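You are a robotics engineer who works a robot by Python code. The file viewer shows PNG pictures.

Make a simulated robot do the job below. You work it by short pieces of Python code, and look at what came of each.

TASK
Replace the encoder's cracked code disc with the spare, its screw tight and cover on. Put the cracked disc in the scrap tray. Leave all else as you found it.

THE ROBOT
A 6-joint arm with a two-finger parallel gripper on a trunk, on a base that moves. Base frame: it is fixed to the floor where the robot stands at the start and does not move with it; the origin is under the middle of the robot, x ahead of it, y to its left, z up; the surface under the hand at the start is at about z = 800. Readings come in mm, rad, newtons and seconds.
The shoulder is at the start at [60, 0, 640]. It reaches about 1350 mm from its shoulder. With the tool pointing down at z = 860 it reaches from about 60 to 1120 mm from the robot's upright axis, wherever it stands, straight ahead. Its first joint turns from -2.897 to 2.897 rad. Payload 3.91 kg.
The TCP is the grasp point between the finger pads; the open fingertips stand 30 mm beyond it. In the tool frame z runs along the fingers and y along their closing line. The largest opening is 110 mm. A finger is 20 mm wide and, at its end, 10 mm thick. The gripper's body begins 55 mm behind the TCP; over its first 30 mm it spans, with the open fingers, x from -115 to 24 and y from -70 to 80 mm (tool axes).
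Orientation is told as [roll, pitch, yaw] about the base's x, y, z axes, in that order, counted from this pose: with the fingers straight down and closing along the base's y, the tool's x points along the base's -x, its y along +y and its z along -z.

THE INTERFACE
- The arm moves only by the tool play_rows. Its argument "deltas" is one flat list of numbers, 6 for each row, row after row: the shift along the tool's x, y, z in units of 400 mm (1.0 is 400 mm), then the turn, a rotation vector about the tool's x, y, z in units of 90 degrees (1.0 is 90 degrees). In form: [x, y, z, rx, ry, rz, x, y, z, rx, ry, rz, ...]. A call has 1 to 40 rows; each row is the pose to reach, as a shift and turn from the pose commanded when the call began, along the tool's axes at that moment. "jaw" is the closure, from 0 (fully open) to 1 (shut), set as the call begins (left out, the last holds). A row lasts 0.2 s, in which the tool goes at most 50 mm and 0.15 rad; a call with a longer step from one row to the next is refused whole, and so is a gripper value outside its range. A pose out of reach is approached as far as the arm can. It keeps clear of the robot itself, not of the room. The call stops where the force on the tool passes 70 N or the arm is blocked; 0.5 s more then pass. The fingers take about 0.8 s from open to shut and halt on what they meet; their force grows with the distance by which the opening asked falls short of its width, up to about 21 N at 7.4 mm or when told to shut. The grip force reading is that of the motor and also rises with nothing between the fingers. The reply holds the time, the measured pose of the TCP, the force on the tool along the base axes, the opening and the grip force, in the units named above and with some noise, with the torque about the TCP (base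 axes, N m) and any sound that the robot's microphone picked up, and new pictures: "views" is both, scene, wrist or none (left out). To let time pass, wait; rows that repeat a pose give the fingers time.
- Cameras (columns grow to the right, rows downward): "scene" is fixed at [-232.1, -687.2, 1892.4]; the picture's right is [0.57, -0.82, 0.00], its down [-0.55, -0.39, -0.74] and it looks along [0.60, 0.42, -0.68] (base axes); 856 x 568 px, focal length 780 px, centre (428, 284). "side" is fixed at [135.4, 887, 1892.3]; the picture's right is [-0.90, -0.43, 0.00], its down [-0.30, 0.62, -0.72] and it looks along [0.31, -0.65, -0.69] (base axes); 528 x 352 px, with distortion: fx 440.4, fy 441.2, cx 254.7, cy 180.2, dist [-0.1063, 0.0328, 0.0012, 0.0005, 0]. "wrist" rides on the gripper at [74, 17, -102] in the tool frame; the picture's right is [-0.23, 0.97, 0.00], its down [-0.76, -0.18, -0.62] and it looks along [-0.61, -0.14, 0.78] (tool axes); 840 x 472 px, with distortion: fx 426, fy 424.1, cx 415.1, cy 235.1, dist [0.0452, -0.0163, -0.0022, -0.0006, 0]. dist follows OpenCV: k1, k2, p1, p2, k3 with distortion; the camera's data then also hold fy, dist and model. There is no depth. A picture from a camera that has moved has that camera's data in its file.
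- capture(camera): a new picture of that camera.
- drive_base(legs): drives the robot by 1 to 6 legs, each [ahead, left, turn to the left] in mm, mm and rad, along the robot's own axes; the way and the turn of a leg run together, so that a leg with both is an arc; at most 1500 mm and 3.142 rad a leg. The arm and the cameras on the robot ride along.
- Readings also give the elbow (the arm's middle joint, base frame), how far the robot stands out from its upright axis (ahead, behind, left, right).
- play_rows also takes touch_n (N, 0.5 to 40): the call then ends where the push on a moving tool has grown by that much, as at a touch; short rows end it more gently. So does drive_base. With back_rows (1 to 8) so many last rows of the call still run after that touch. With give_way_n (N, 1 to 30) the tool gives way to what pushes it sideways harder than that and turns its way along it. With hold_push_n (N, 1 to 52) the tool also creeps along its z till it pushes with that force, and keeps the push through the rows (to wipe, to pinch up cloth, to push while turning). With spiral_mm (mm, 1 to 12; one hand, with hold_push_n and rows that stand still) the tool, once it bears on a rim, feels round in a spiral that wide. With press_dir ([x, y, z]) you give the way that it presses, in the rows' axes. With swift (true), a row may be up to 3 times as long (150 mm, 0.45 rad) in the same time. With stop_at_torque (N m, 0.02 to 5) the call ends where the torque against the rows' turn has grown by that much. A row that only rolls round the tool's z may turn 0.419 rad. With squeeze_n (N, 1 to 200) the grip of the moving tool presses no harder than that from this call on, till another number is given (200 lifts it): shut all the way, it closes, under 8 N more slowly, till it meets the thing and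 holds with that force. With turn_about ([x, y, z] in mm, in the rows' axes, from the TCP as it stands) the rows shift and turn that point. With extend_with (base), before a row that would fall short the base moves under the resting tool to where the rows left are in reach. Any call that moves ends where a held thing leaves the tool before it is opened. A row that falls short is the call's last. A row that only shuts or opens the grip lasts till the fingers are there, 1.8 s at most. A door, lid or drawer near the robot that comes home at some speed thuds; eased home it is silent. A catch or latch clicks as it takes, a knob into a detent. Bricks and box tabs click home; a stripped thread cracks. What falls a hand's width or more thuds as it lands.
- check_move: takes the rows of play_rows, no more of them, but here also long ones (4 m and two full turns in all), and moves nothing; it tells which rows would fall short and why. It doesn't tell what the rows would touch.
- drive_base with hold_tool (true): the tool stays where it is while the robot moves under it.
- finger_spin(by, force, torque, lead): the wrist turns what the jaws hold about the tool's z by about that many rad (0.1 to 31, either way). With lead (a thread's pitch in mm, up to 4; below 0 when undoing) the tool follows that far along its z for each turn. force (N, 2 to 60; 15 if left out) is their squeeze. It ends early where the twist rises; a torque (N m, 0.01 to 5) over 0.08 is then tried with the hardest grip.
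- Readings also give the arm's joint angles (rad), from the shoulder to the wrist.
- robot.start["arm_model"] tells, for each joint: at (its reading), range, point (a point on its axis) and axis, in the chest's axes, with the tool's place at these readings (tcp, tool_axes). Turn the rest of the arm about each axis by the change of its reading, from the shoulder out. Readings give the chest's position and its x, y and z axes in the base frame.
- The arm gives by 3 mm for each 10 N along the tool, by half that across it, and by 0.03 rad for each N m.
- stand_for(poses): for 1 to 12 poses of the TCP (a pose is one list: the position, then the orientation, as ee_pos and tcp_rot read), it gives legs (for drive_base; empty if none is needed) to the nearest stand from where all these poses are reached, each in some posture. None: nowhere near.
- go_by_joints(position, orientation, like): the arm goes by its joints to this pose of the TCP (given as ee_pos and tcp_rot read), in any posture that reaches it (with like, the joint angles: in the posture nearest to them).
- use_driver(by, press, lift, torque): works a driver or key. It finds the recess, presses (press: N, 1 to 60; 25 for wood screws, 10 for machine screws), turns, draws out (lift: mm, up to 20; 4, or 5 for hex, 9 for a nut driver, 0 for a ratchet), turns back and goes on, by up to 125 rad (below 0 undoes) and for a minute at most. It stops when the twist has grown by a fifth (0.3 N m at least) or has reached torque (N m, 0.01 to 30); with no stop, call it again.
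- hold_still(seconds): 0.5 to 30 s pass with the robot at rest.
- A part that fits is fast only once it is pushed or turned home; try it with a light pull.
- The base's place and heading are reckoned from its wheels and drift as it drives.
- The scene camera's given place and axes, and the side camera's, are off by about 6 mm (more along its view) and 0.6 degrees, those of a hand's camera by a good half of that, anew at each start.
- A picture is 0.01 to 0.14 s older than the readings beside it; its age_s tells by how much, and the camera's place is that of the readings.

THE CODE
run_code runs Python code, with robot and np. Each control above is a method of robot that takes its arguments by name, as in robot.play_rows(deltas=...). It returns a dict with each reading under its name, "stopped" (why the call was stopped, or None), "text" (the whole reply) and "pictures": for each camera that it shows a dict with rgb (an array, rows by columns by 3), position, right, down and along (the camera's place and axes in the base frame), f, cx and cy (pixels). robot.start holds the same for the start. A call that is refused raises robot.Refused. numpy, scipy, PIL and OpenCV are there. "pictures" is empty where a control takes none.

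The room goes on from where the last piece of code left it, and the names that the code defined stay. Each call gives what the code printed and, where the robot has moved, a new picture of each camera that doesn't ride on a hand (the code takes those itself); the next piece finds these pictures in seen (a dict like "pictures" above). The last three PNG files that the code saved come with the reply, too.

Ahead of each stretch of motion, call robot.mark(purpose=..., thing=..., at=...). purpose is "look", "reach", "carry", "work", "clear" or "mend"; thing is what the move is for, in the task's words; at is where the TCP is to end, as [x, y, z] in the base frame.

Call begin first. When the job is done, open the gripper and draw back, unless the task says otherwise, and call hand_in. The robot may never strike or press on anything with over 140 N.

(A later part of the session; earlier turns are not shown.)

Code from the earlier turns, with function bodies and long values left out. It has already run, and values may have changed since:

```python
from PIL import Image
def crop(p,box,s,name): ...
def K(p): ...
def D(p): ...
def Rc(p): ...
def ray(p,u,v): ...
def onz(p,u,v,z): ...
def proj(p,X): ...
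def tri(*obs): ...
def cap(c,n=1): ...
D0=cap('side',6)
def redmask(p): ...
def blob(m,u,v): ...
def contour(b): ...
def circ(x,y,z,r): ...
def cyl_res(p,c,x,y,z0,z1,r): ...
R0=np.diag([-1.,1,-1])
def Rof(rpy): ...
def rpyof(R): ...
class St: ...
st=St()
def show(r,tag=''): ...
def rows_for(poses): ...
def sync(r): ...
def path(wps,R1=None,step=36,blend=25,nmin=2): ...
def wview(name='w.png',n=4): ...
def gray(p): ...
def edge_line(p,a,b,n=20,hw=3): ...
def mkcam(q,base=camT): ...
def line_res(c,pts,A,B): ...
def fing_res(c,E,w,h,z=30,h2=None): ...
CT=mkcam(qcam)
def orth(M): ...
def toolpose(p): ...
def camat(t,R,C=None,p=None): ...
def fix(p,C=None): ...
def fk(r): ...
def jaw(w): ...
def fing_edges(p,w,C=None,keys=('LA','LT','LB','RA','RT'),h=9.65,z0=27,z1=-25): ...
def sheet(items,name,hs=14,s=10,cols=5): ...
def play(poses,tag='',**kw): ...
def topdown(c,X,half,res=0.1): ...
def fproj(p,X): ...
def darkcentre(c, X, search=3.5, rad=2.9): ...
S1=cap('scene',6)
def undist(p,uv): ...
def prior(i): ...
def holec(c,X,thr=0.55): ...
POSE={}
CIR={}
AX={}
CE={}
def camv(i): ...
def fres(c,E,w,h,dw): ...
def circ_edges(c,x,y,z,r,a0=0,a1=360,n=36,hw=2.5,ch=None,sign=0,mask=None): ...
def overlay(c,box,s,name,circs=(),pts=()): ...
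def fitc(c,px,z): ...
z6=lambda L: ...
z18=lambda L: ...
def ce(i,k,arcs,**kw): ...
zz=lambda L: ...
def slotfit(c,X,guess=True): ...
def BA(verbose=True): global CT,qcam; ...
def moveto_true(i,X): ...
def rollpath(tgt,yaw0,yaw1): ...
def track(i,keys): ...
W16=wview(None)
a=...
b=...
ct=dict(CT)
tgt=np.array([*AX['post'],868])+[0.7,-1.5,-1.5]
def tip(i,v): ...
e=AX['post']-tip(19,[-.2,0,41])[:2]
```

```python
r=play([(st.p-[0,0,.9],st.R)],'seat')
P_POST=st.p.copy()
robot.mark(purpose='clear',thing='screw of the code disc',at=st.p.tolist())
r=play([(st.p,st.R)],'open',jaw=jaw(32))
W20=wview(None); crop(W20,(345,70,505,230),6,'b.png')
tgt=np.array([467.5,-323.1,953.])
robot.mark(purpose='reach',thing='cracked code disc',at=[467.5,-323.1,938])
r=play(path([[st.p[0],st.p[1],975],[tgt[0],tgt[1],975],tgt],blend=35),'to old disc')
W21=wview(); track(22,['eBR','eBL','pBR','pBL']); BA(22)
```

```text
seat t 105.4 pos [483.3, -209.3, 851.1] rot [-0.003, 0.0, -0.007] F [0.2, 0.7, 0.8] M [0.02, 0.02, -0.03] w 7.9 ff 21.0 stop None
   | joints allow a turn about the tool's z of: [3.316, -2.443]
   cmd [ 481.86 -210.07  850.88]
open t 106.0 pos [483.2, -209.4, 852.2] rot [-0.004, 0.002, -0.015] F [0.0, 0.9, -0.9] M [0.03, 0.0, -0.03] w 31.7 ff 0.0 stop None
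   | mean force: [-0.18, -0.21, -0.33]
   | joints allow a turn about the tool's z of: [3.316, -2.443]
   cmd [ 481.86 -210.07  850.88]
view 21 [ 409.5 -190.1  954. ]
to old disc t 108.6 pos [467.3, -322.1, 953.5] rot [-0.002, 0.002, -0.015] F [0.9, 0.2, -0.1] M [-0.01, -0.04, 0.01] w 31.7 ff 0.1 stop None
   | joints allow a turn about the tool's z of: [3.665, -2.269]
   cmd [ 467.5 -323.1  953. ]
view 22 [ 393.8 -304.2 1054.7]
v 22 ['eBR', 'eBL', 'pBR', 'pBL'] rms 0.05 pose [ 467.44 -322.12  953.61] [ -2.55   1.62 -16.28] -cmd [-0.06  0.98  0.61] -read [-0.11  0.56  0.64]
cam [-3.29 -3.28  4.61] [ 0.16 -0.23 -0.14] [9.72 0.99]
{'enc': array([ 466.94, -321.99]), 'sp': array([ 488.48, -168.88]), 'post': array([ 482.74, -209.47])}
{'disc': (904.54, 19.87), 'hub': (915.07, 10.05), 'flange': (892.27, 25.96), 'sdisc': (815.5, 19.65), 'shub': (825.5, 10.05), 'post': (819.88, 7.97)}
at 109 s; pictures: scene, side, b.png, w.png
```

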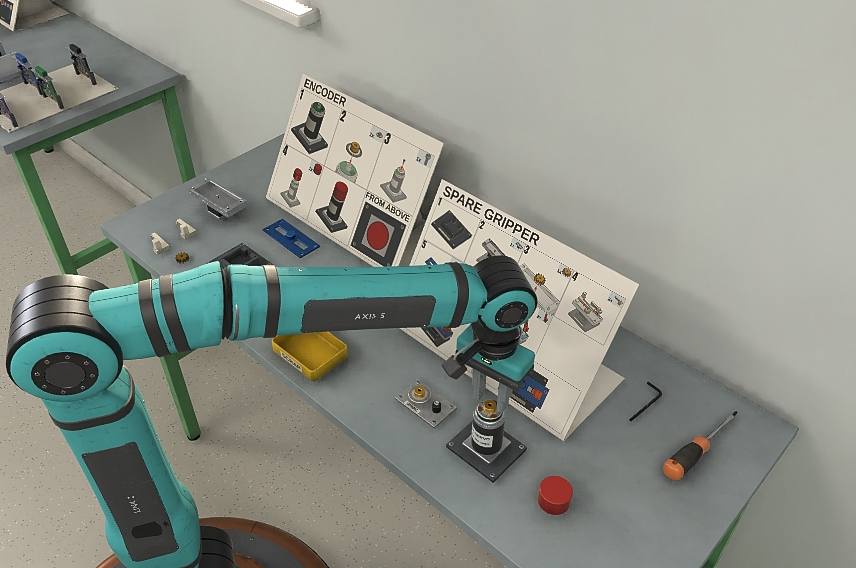

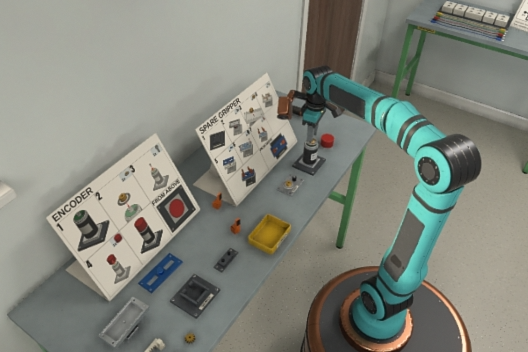

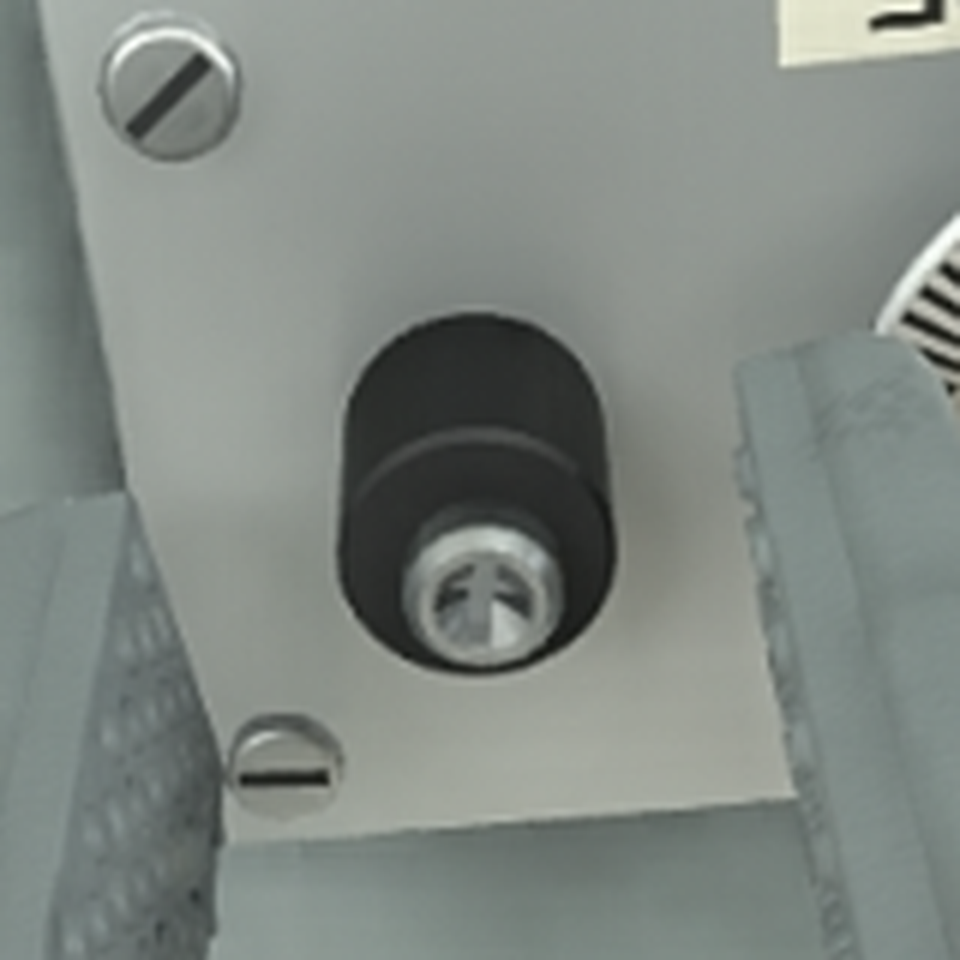

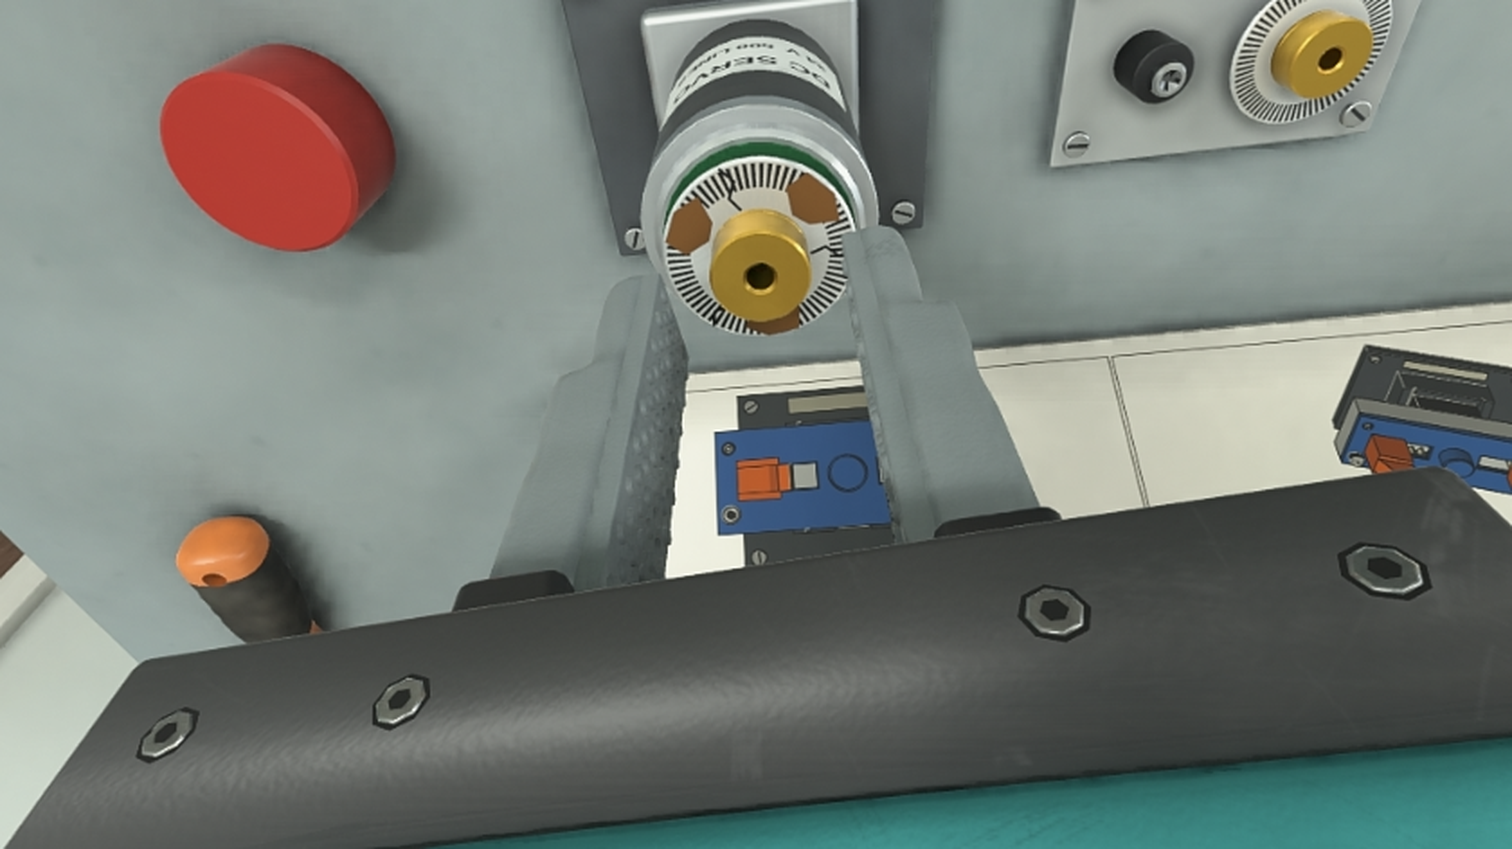

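```python
S2=cap('scene',4)
tgt=moveto_true(22,[*(AX['enc']+[0,.08]),939.3])
robot.mark(purpose='reach',thing='cracked code disc',at=tgt.tolist())
r=play(path([tgt],step=7),'down')
W22=wview(None); track(23,['eBR','eBL','pBR','pBL'])
r=play([(st.p,st.R)],'grip',jaw=1.0)
W23=wview(None); track(24,['eBR','eBL','pBR','pBL']); BA(23); P_DISC=st.p.copy()
robot.mark(purpose='work',thing='cracked code disc',at=(tgt+[0,0,28]).tolist())
r=play(path([tgt+[0,0,28]],step=8),'draw disc',touch_n=20)
W24=wview(None)
Image.fromarray(np.hstack([overlay(w,(335,50,515,250),3,None) for w in(W22,W23,W24)])).save('a.png')
crop(S2,(255,310,365,390),10,'b.png')
for a,b in [((272,343),(270.5,248.5)),((311,323),(248.8,238)),((348,347),(268,214)),((311,371),(291,224))]:
    X,e=tri((S2,*a),(D0,*b)); print(X,e,onz(S2,*a,835)+[6,-3,0])
```

```text
down t 109.8 pos [466.1, -321.4, 939.8] rot [-0.004, 0.002, -0.015] F [0.1, -0.2, -0.4] M [0.03, -0.02, 0.01] w 31.7 ff 0.1 stop None
   | joints allow a turn about the tool's z of: [3.665, -2.269]
   cmd [ 467.   -322.89  938.69]
view 23 [ 393.5 -303.7 1041.4]
eBR rejected [-0.5   3.05  0.    0.62]
eBL rejected [1.06 3.12 0.   0.6 ]
grip t 110.7 pos [466.3, -321.6, 939.5] rot [0.002, -0.004, -0.016] F [0.0, 0.5, 0.9] M [0.0, 0.0, 0.02] w 18.5 ff 20.8 stop None
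   | mean force: [0.15, 0.23, 0.13]
   | joints allow a turn about the tool's z of: [3.665, -2.269]
   cmd [ 467.   -322.89  938.69]
view 24 [ 392.4 -303.1 1040.8]
v 23 ['pBR', 'pBL'] rms 0.03 pose [ 466.81 -321.77  939.36] [ -3.51   1.83 -15.86] -cmd [-0.19  1.12  0.67] -read [ 0.03  0.18 -0.09]
v 24 ['eBR', 'eBL', 'pBR', 'pBL'] rms 0.03 pose [ 466.85 -321.74  939.24] [  1.67  -5.05 -16.43] -cmd [-0.15  1.16  0.55] -read [ 0.15 -0.16  0.  ]
cam [-3.29 -3.28  4.61] [ 0.16 -0.23 -0.14] [9.72 0.99]
{'enc': array([ 466.93, -322.  ]), 'sp': array([ 488.46, -168.88]), 'post': array([ 482.73, -209.47])}
{'disc': (904.54, 19.87), 'hub': (915.07, 10.05), 'flange': (892.27, 25.96), 'sdisc': (815.5, 19.65), 'shub': (825.5, 10.05), 'post': (819.88, 7.97)}
draw disc t 112.5 pos [466.0, -321.7, 967.0] rot [0.002, -0.004, -0.016] F [0.2, -0.2, 0.7] M [0.0, -0.04, -0.02] w 17.7 ff 20.9 stop None
   | joints allow a turn about the tool's z of: [3.665, -2.269]
   cmd [ 467.   -322.89  966.69]
view 25 [ 392.2 -304.8 1069.2]
[434.39 128.7  819.11] [np.float64(13.22549998550913), np.float64(13.225499985509074)] [415.68 112.19 835.  ]
[519.42 111.46 808.43] [np.float64(9.434090304269056), np.float64(9.434090304269114)] [496.13  87.57 835.  ]
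[502.78   3.97 820.81] [np.float64(9.021669404015197), np.float64(9.02166940401511)] [488.56  -9.14 835.  ]
[415.97  16.84 827.19] [np.float64(10.275349089803136), np.float64(10.275349089803102)] [405.63   7.95 835.  ]
at 113 s; pictures: scene, side, a.png, b.png
```

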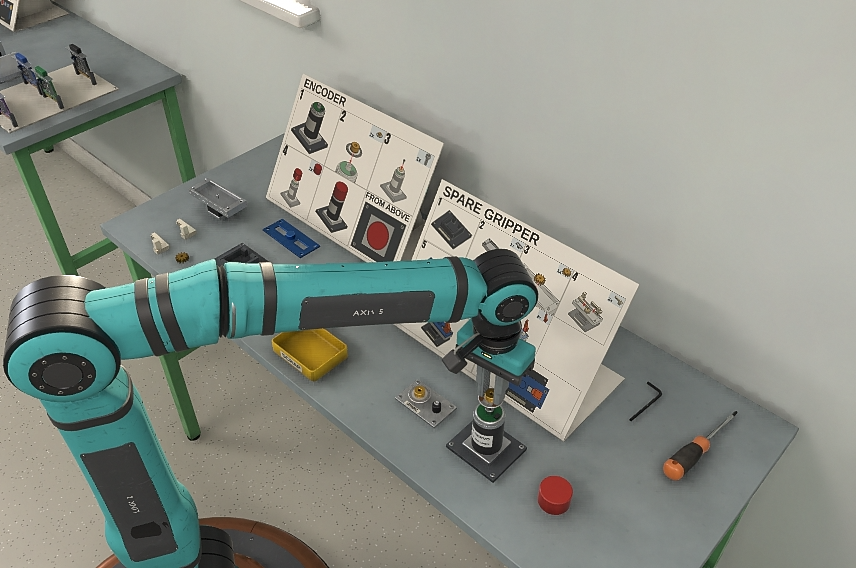

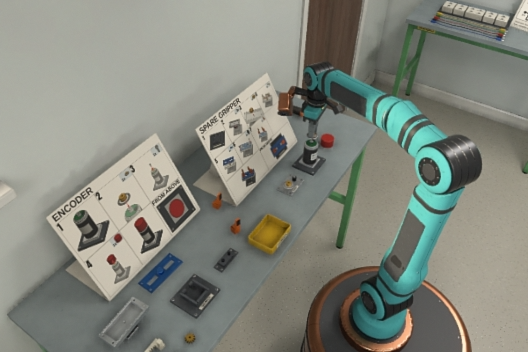

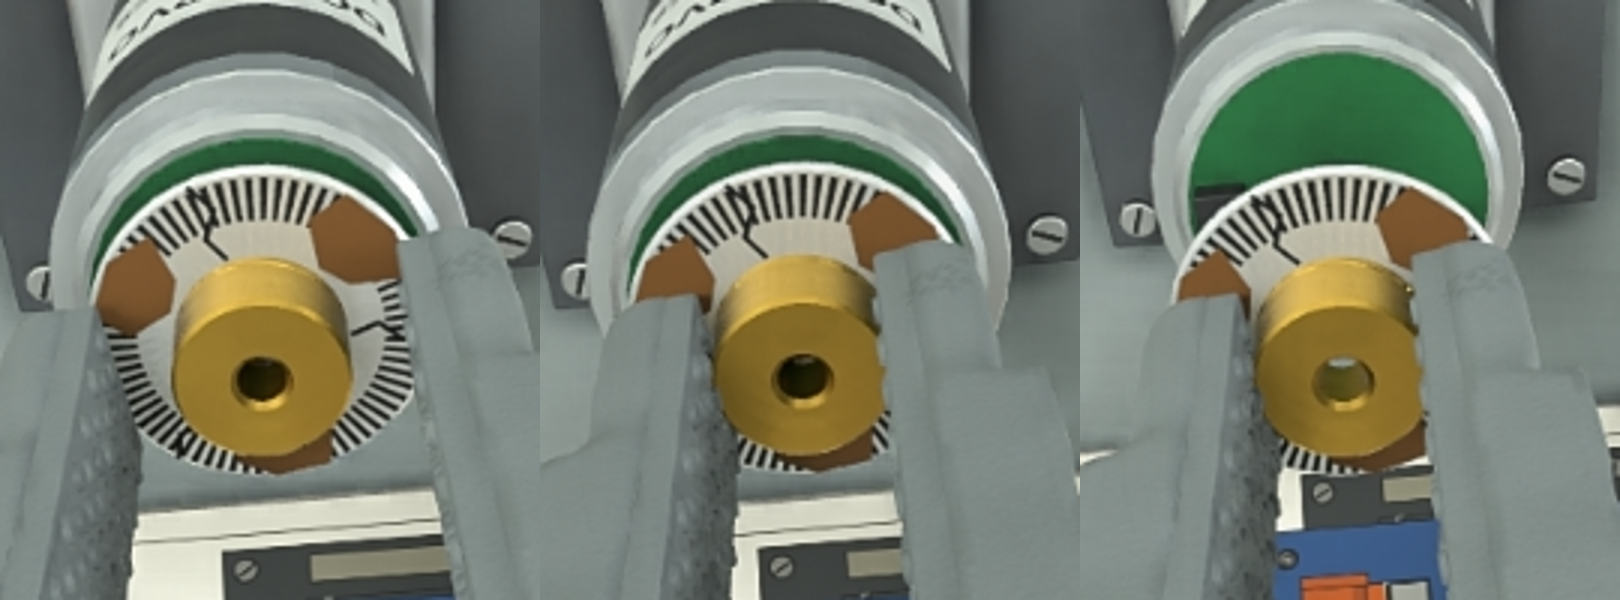

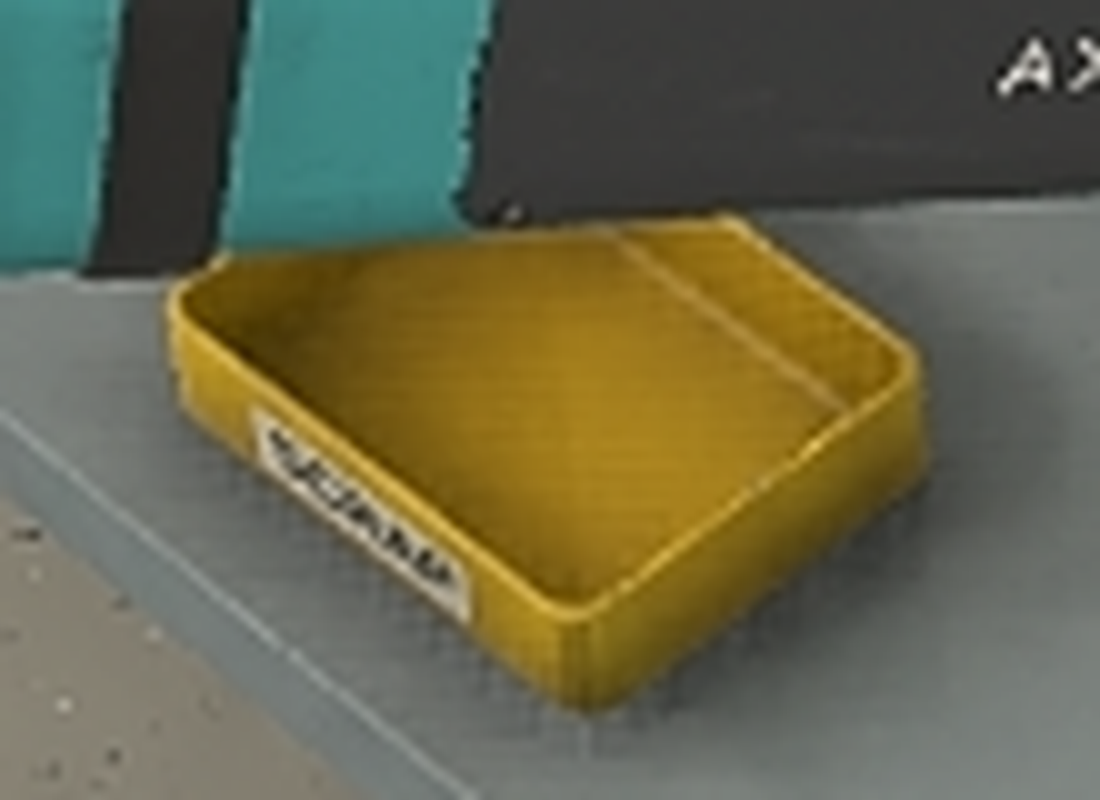

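```python
print(onz(S1,394,290,820),onz(D0,235,228,820),onz(D0,217,203,820))
robot.mark(purpose='carry',thing='cracked code disc',at=[455,53,840])
r=play(path([[455,53,965],[455,53,880]],blend=70,step=46),'to tray')
W25=wview()
crop(cap('scene',6),(460,385,520,445),14,'a.png')
```

```text
[666.38  26.7  820.  ] [582.23  97.52 820.  ] [686.73  26.91 820.  ]
to tray t 116.5 pos [460.3, 53.5, 880.3] rot [0.001, -0.004, -0.016] F [0.0, -0.2, 0.2] M [0.0, 0.0, 0.0] w 17.7 ff 21.6 stop None
   | joints allow a turn about the tool's z of: [2.793, -3.142]
   cmd [455.  53. 880.]
view 26 [385.  72. 982.]
at 117 s; pictures: scene, side, w.png, a.png
```

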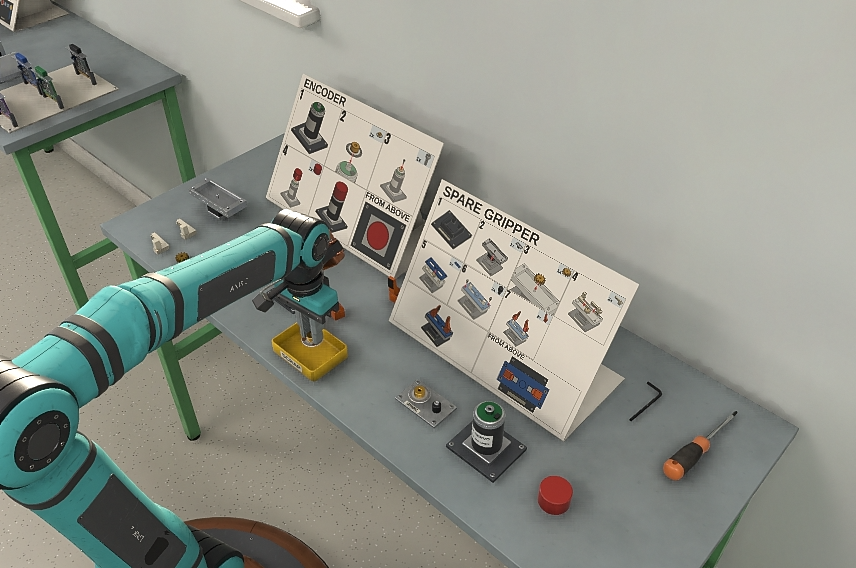

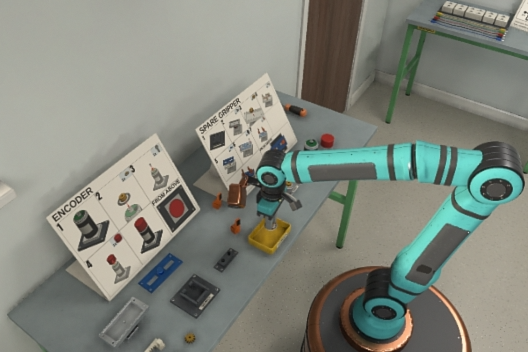

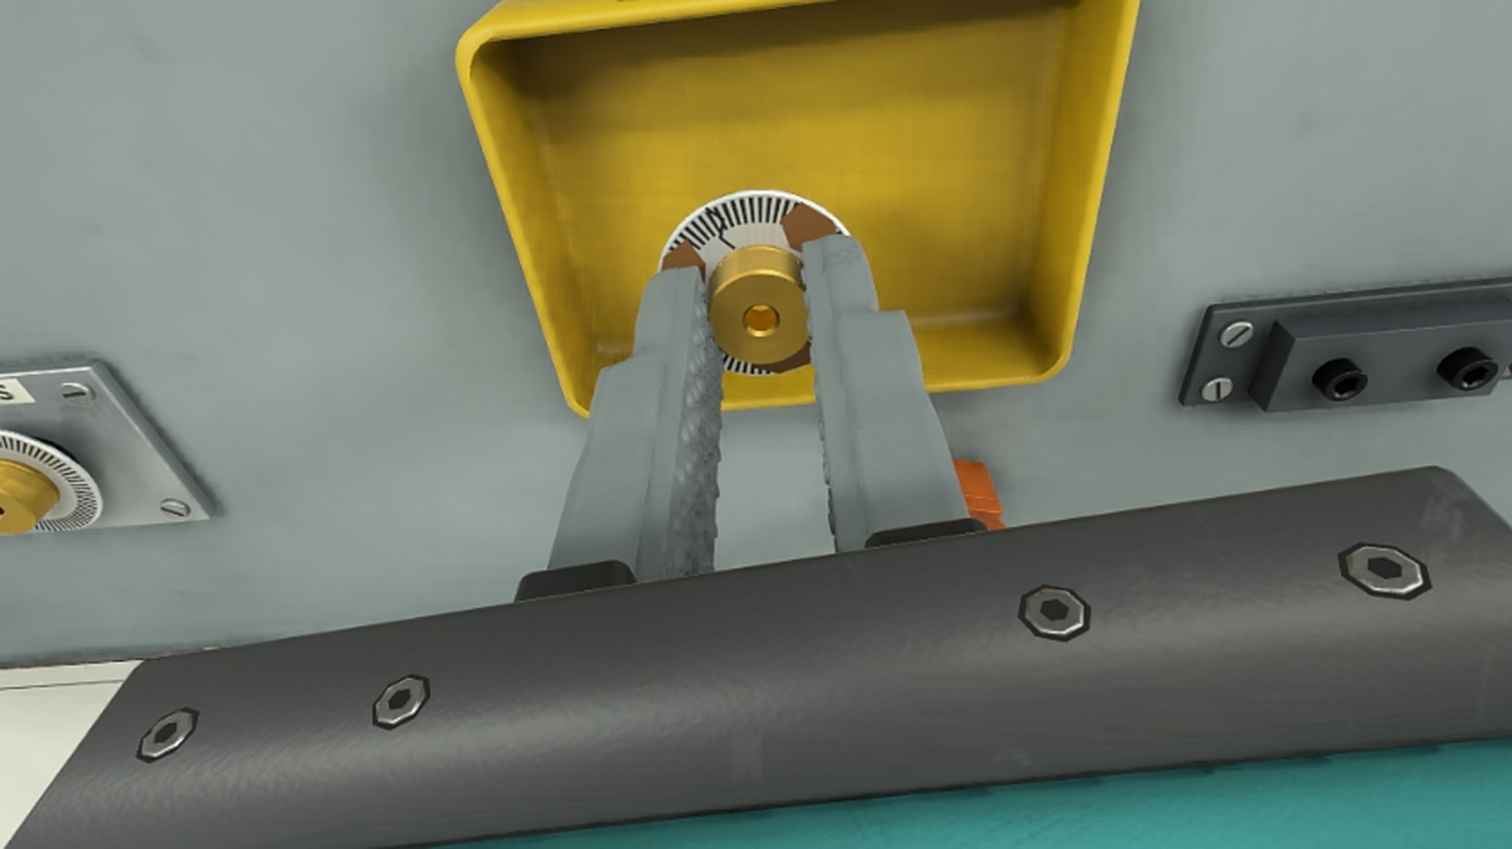

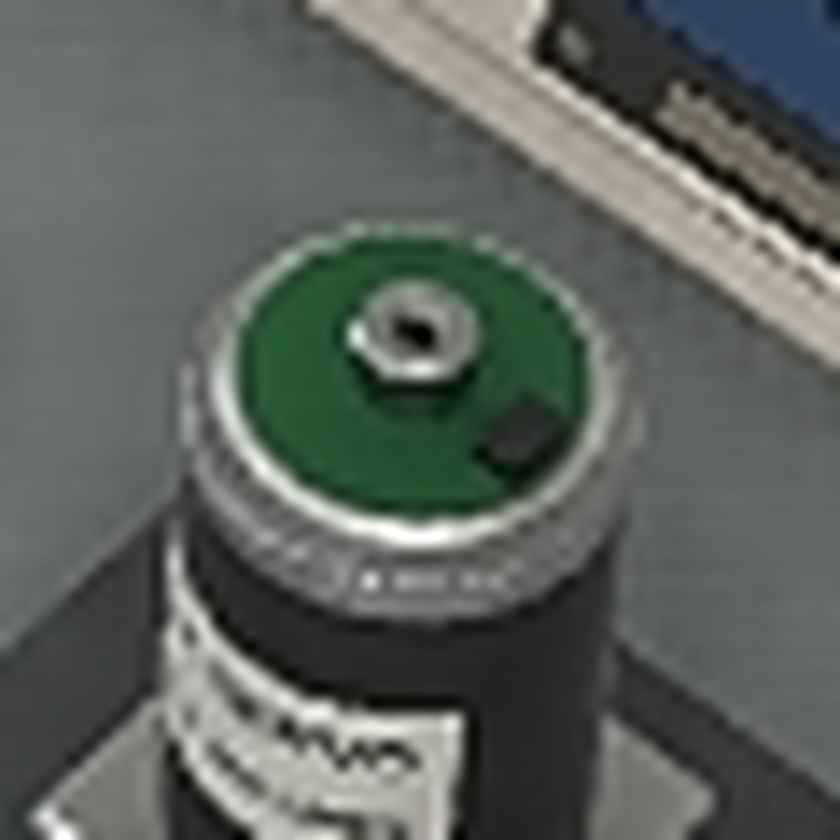

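```python
c=fix(W25); cs=[onz(c,u/1.8,v/1.8,828) for u,v in[(458,35),(575,420),(1068,378)]]; print(cs,(cs[0]+cs[2])/2)
robot.mark(purpose='carry',thing='cracked code disc',at=[453,54,840])
r=play(path([[453,54,850]],step=16),'down')
p0=st.p.copy()
r=play([(p0-[0,0,2.0*i],st.R) for i in range(1,11)],'set',touch_n=2.5)
W26=wview()
```

```text
[array([408.35,  11.92, 828.  ]), array([494.55,  -1.31, 828.  ]), array([510.89, 117.5 , 828.  ])] [459.62  64.71 828.  ]
down t 117.5 pos [457.6, 56.2, 849.7] rot [0.001, -0.002, -0.016] F [0.2, 0.5, -0.5] M [-0.02, -0.02, -0.03] w 17.7 ff 21.1 stop None
   | joints allow a turn about the tool's z of: [2.793, -3.142]
   cmd [453.  54. 850.]
set t 119.6 pos [456.8, 55.5, 838.8] rot [0.001, -0.004, -0.016] F [-0.1, 0.2, -0.5] M [-0.01, 0.02, -0.02] w 17.7 ff 20.8 stop stopped in row 8: the force on the tool changed by as much as was asked; the commanded pose now lies on the row's line, as far along as the tool got
   | joints allow a turn about the tool's z of: [2.793, -3.142]
   | stopped in row 8: the force on the tool changed by as much as was asked; the commanded pose now lies on the row's line, as far along as the tool got
   cmd [453.   54.  839.1]
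view 27 [383.1  73.8 940.3]
at 120 s; pictures: scene, side, w.png
```

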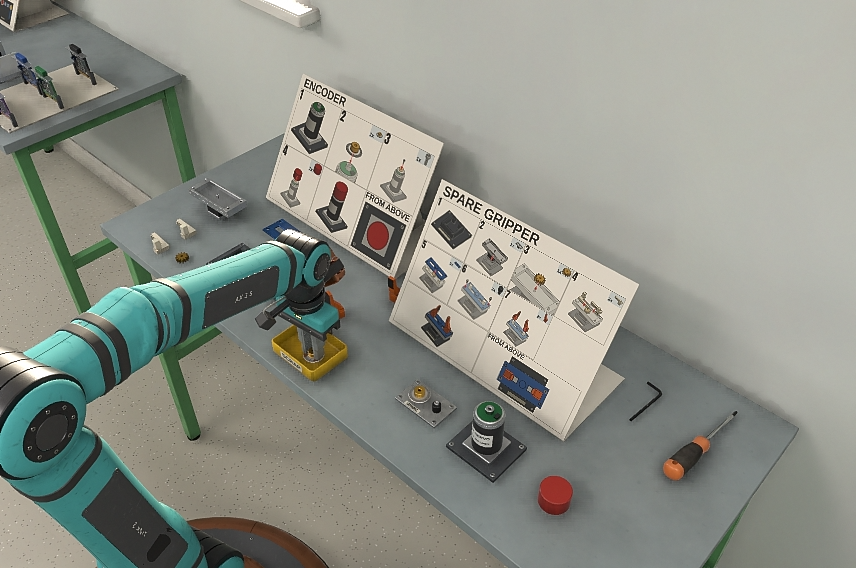

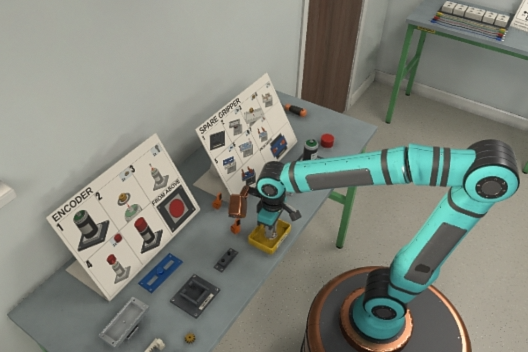

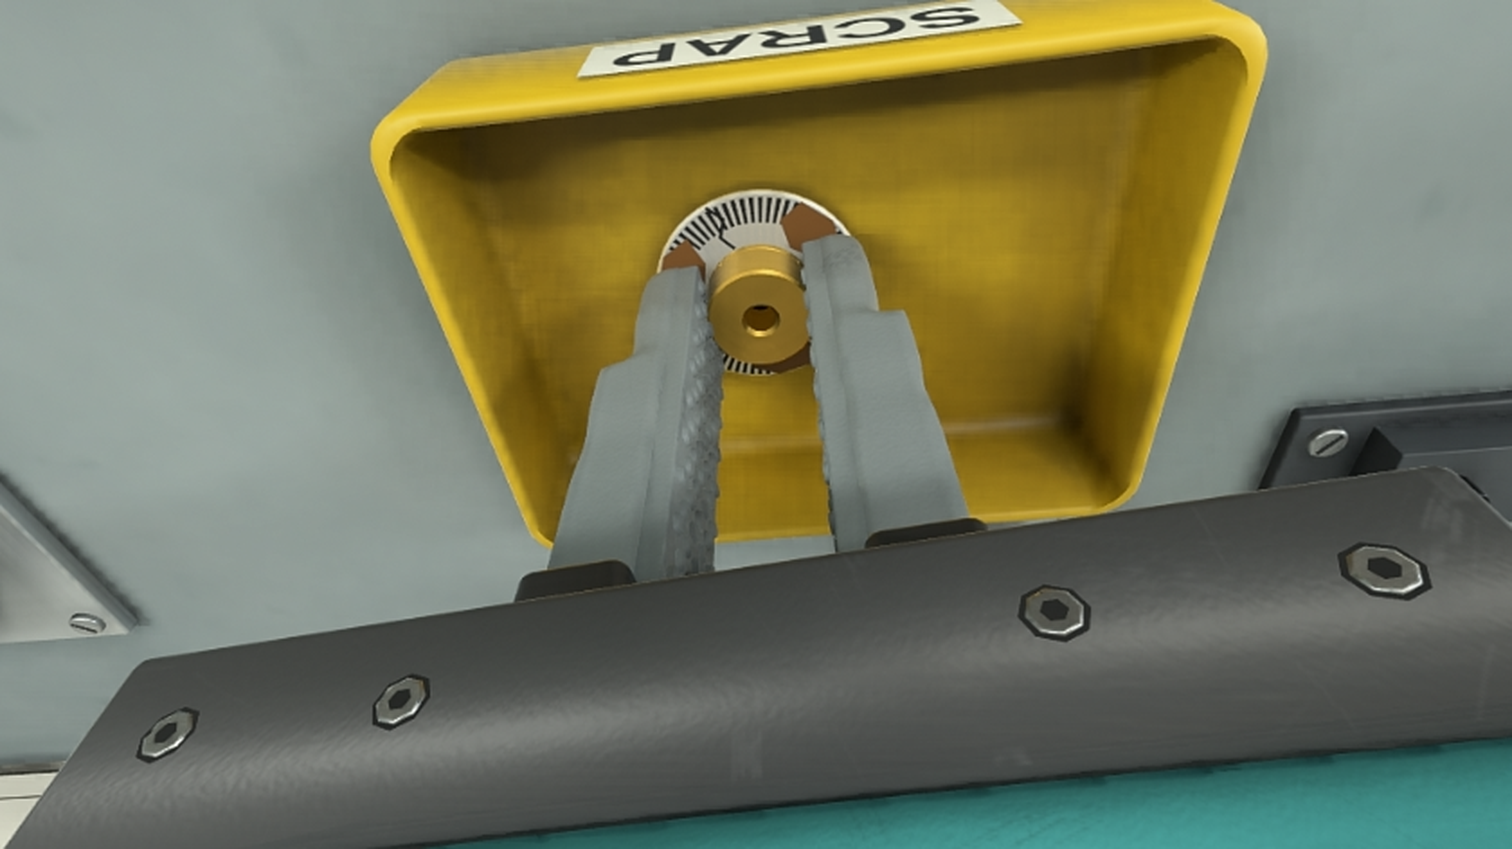

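```python
robot.mark(purpose='clear',thing='cracked code disc',at=st.p.tolist())
r=play([(st.p,st.R)],'open',jaw=jaw(30))
tgt=np.array([*AX['sp'],864])+[-1.1,-.9,-.6]
robot.mark(purpose='reach',thing='spare code disc',at=(tgt-[0,0,14]).tolist())
r=play(path([[st.p[0],st.p[1],900],[tgt[0],tgt[1],900],tgt],blend=30,step=42),'to spare')
W27=wview(); track(28,['pBL','pBR','pFR','pFL','eBL','eFL'])
for i in (3,9,11,13): CE.pop((i,'sdisc'),None)
for i in (18,20): ce(i,'sdisc',[(-20,120)],hw=2,ch=[-1,-1,-1])
BA(False)
ce(28,'sdisc',[(-35,35)],hw=2,ch=[-1,-1,-1]); 
for i in (13,18,20,28): ce(i,'shub',[(-80,80)] if i==28 else [(-45,115)],hw=2.5,ch=[-.5,-.5,1])
ce(22,'hub',[(-80,80)],hw=2,ch=[-.5,-.5,1]); ce(23,'hub',[(-80,80)],hw=2,ch=[-.5,-.5,1])
BA(28)
overlay(camv(28),(345,50,505,210),6,'a.png',[(*AX['sp'],*CIR[k][1:]) for k in('sdisc','shub')],[e for (i,k),e in CE.items() if i==28]);
```

```text
open t 120.2 pos [456.3, 56.0, 838.8] rot [0.001, -0.002, -0.016] F [0.1, 0.4, 0.0] M [0.02, -0.01, 0.05] w 29.7 ff 0.0 stop None
   | mean force: [-0.06, 0.0, -0.08]
   | joints allow a turn about the tool's z of: [2.793, -3.142]
   cmd [453.   54.  839.1]
to spare t 122.9 pos [489.4, -169.5, 864.6] rot [0.001, -0.002, -0.016] F [0.0, 0.4, -0.1] M [-0.02, -0.01, 0.01] w 29.7 ff 0.1 stop None
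   | joints allow a turn about the tool's z of: [3.316, -2.618]
   cmd [ 487.36 -169.78  863.4 ]
view 28 [ 415.1 -151.2  964.7]
pBL rejected [  1.4   -1.09 -13.33   1.57]
v 28 ['pBR', 'pFR', 'pFL', 'eBL', 'eFL'] rms 0.03 pose [ 489.51 -170.23  863.23] [  0.68  -2.64 -16.58] -cmd [ 2.15 -0.45 -0.17] -read [ 0.01 -0.56 -0.44]
cam [-3.28 -3.3   4.6 ] [ 0.16 -0.23 -0.14] [9.72 1.  ]
{'enc': array([ 466.95, -321.97]), 'sp': array([ 488.46, -168.72]), 'post': array([ 482.73, -209.41])}
{'disc': (904.61, 19.88), 'hub': (915.41, 10.01), 'flange': (892.32, 25.97), 'sdisc': (814.86, 19.89), 'shub': (824.62, 9.96), 'post': (819.9, 7.97)}
at 123 s; pictures: scene, side, w.png, a.png
```

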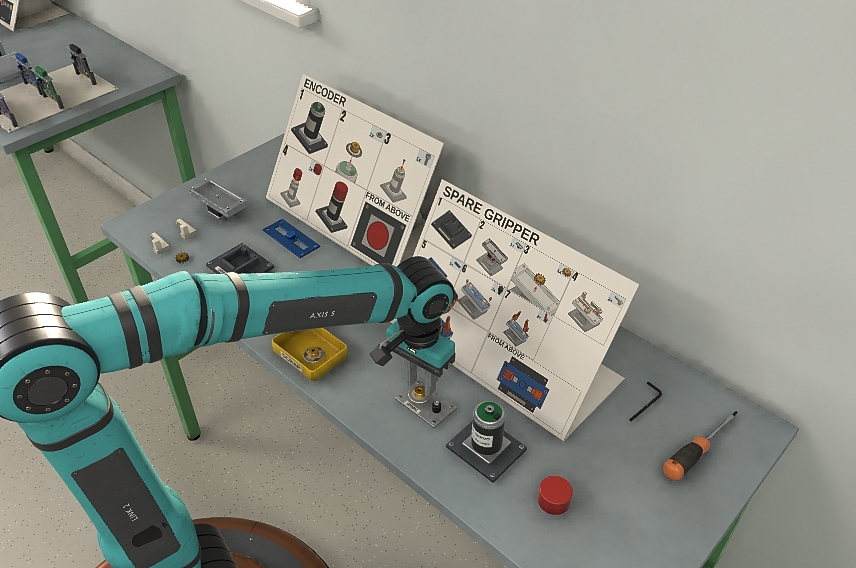

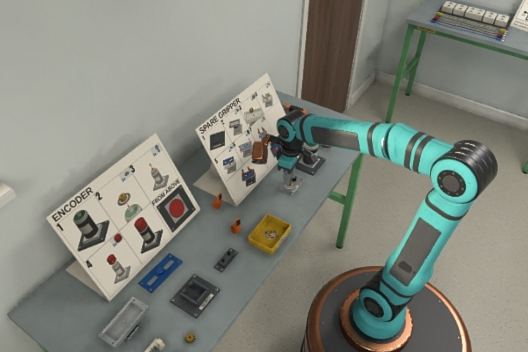

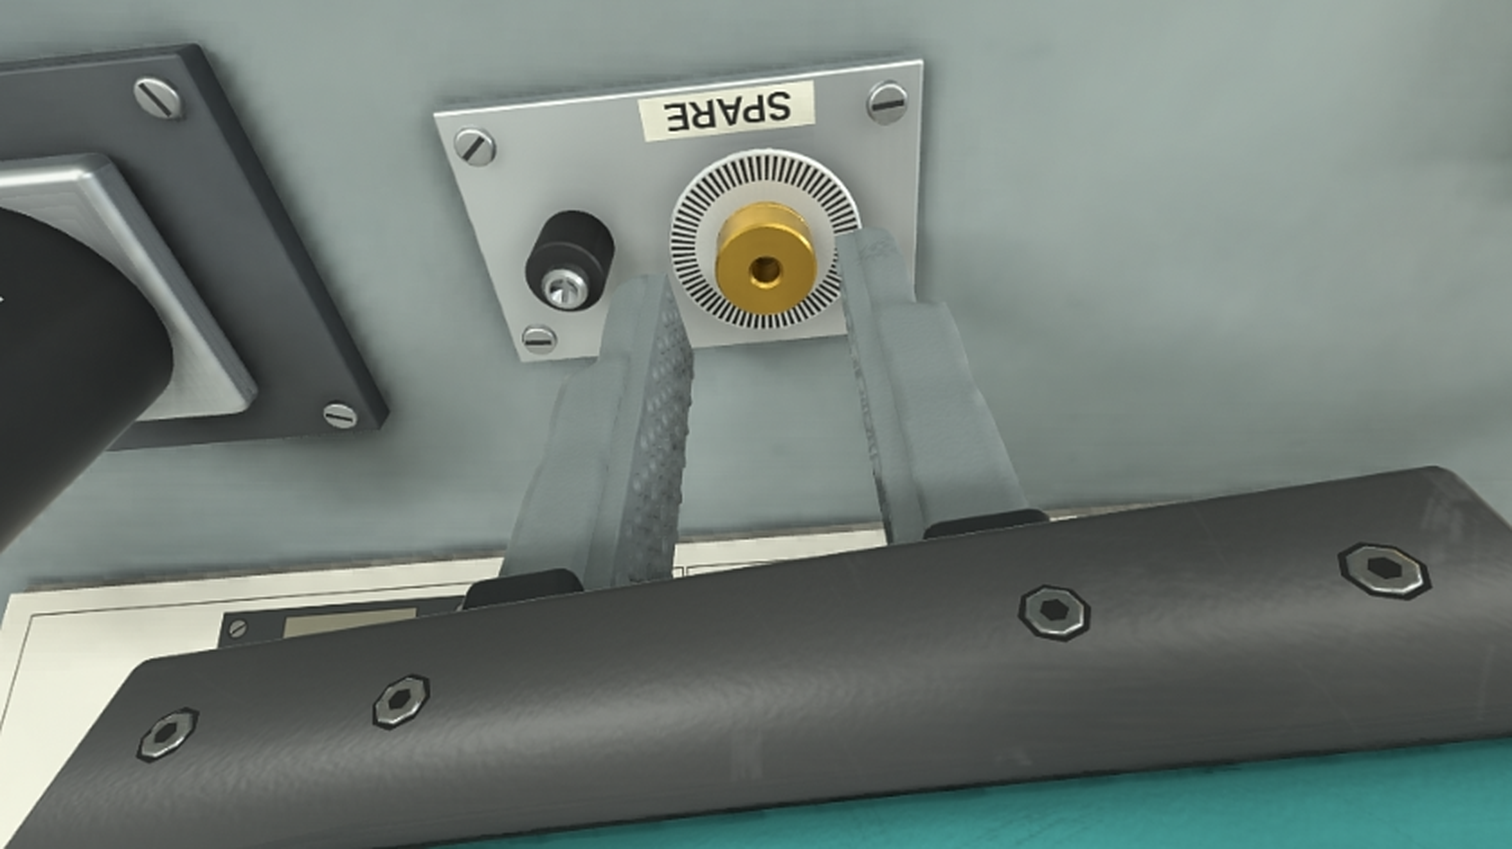

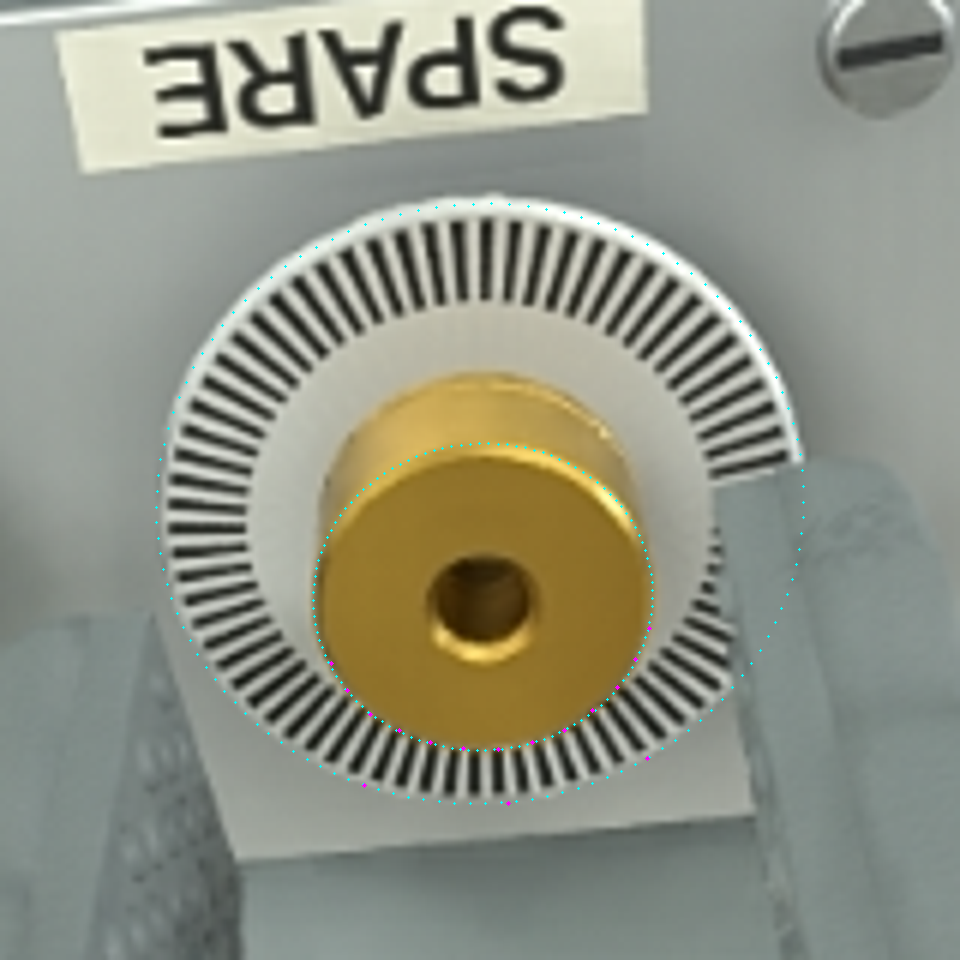

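```python
tgt=moveto_true(28,[*(AX['sp']+[-.1,.2]),848.6])
robot.mark(purpose='reach',thing='spare code disc',at=tgt.tolist())
r=play(path([tgt],step=7),'down')
W28=wview(None); track(29,['pBR','pFR','pFL','eBL','eFL']); BA(29); e=AX['sp']-tip(29,[0,0,30])[:2]; print(e)
r=play([(st.p+[e[0]*.8,e[1]*.8,0],st.R)],'grip',jaw=1.0)
W29=wview(None); track(30,['pBR','pFR','pFL','eBL','eFL'])
robot.mark(purpose='carry',thing='spare code disc',at=(st.p+[0,0,16]).tolist())
r=play(path([st.p+[0,0,16]],step=8),'lift spare',touch_n=20)
W30=wview(None); track(31,['pBR','pFR','pFL','eBL','eFL']); BA(30)
Image.fromarray(np.hstack([overlay(w,(350,80,500,230),4,None) for w in(W29,W30,W24)])).save('a.png')
```

```text
down t 124.2 pos [488.2, -167.5, 847.8] rot [0.001, -0.002, -0.016] F [0.1, -0.4, -0.1] M [0.0, 0.06, 0.0] w 29.7 ff 0.0 stop None
   | joints allow a turn about the tool's z of: [3.316, -2.618]
   cmd [ 486.21 -168.08  848.77]
view 29 [ 414.1 -150.   949.9]
v 29 ['pBR', 'pFR', 'pFL', 'eBL', 'eFL'] rms 0.02 pose [ 487.7  -168.17  848.31] [  0.49  -2.81 -16.79] -cmd [ 1.49 -0.1  -0.46] -read [-0.68 -0.12  0.45]
cam [-3.27 -3.27  4.57] [ 0.16 -0.23 -0.13] [9.72 1.03]
{'enc': array([ 466.97, -321.97]), 'sp': array([ 488.53, -168.68]), 'post': array([ 482.78, -209.38])}
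{'disc': (904.59, 19.89), 'hub': (915.39, 10.02), 'flange': (892.29, 25.98), 'sdisc': (814.81, 19.89), 'shub': (824.58, 9.96), 'post': (819.87, 7.98)}
[ 0.75 -0.52]
grip t 125.0 pos [488.9, -168.4, 847.9] rot [-0.004, -0.005, -0.016] F [-1.8, -0.1, -0.2] M [0.01, 0.06, -0.01] w 18.0 ff 20.9 stop None
   | joints allow a turn about the tool's z of: [3.316, -2.618]
   cmd [ 486.8  -168.49  848.77]
view 30 [ 414.2 -150.8  950.8]
lift spare t 126.3 pos [488.0, -167.7, 863.5] rot [-0.003, -0.008, -0.015] F [-0.5, 0.1, 0.2] M [0.0, 0.0, -0.02] w 17.7 ff 21.0 stop None
   | joints allow a turn about the tool's z of: [3.316, -2.618]
   cmd [ 486.8  -168.49  864.77]
view 31 [ 413.6 -149.6  965.7]
v 30 ['pBR', 'pFR', 'pFL', 'eBL', 'eFL'] rms 0.03 pose [ 488.34 -168.33  848.69] [ -4.14  -4.4  -16.35] -cmd [ 1.54  0.16 -0.08] -read [-0.45  0.76  0.29]
v 31 ['pBR', 'pFR', 'pFL', 'eBL', 'eFL'] rms 0.04 pose [ 488.69 -168.45  864.33] [ -4.17  -6.02 -15.99] -cmd [ 1.89  0.04 -0.44] -read [ 0.58 -0.24  0.61]
cam [-3.28 -3.25  4.58] [ 0.17 -0.22 -0.13] [9.72 1.02]
{'enc': array([ 466.97, -321.98]), 'sp': array([ 488.53, -168.71]), 'post': array([ 482.78, -209.41])}
{'disc': (904.54, 19.89), 'hub': (915.35, 10.02), 'flange': (892.24, 25.98), 'sdisc': (814.77, 19.89), 'shub': (824.53, 9.95), 'post': (819.82, 7.98)}
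at 126 s; pictures: scene, side, a.png
```

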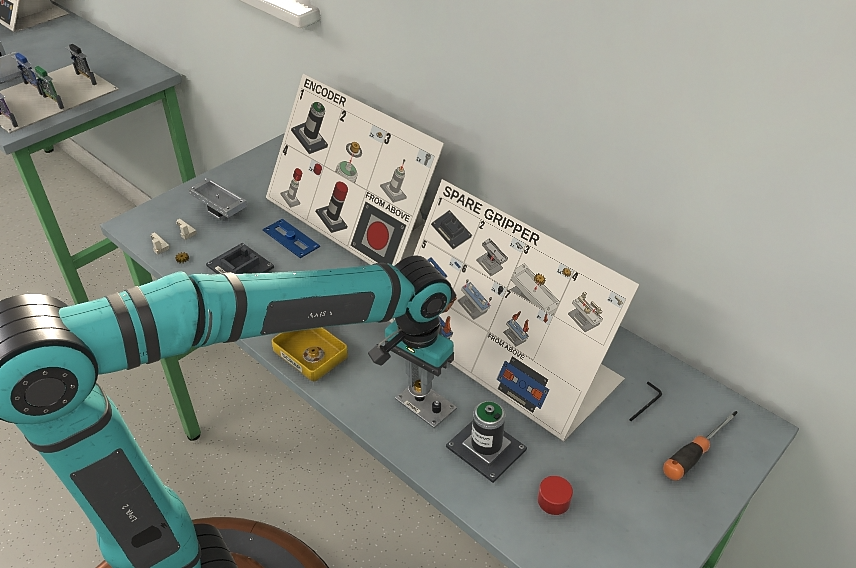

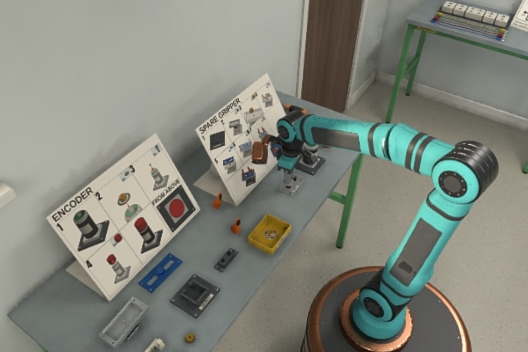

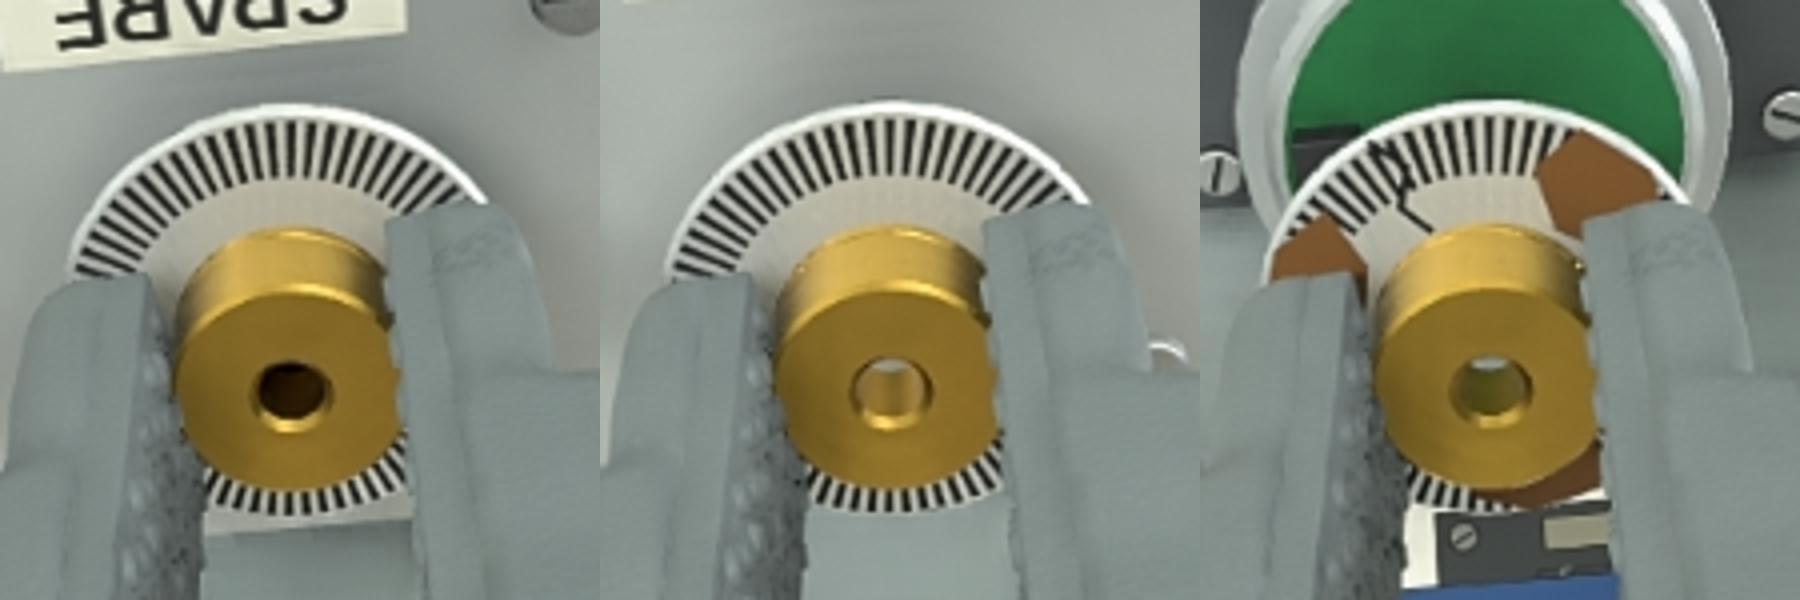

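```python
tgt=P_DISC+[0,-.6,12]
robot.mark(purpose='carry',thing='spare code disc',at=P_DISC.tolist())
r=play(path([[st.p[0],st.p[1],978],[tgt[0],tgt[1],978],tgt],blend=40),'to shaft')
W31=wview(); track(32,['eBR','eBL','pBR','pBL']); ce(32,'flange',[(100,120),(-115,-90)],hw=3); BA(32)
print(tip(32,[0,0,36]),tip(24,[0,0,36]),AX['enc'])
```

```text
to shaft t 129.6 pos [466.3, -322.8, 950.8] rot [-0.002, -0.005, -0.014] F [0.5, 0.1, 0.3] M [-0.01, 0.02, 0.0] w 17.7 ff 20.4 stop None
   | joints allow a turn about the tool's z of: [3.665, -2.269]
   cmd [ 467.   -323.49  950.69]
view 32 [ 391.5 -304.3 1052.4]
v 32 ['eBR', 'eBL', 'pBR', 'pBL'] rms 0.03 pose [ 466.35 -323.18  950.83] [ -3.04  -5.69 -16.03] -cmd [-0.65  0.32  0.14] -read [ 0.07 -0.17  0.08]
cam [-3.28 -3.25  4.58] [ 0.17 -0.22 -0.13] [9.72 1.01]
{'enc': array([ 466.97, -321.97]), 'sp': array([ 488.52, -168.71]), 'post': array([ 482.77, -209.41])}
{'disc': (904.54, 19.89), 'hub': (915.35, 10.02), 'flange': (892.22, 25.97), 'sdisc': (814.77, 19.89), 'shub': (824.53, 9.95), 'post': (819.82, 7.98)}
[ 466.55 -323.29  914.83] [ 467.05 -321.65  903.22] [ 466.97 -321.97]
at 130 s; pictures: scene, side, w.png
```

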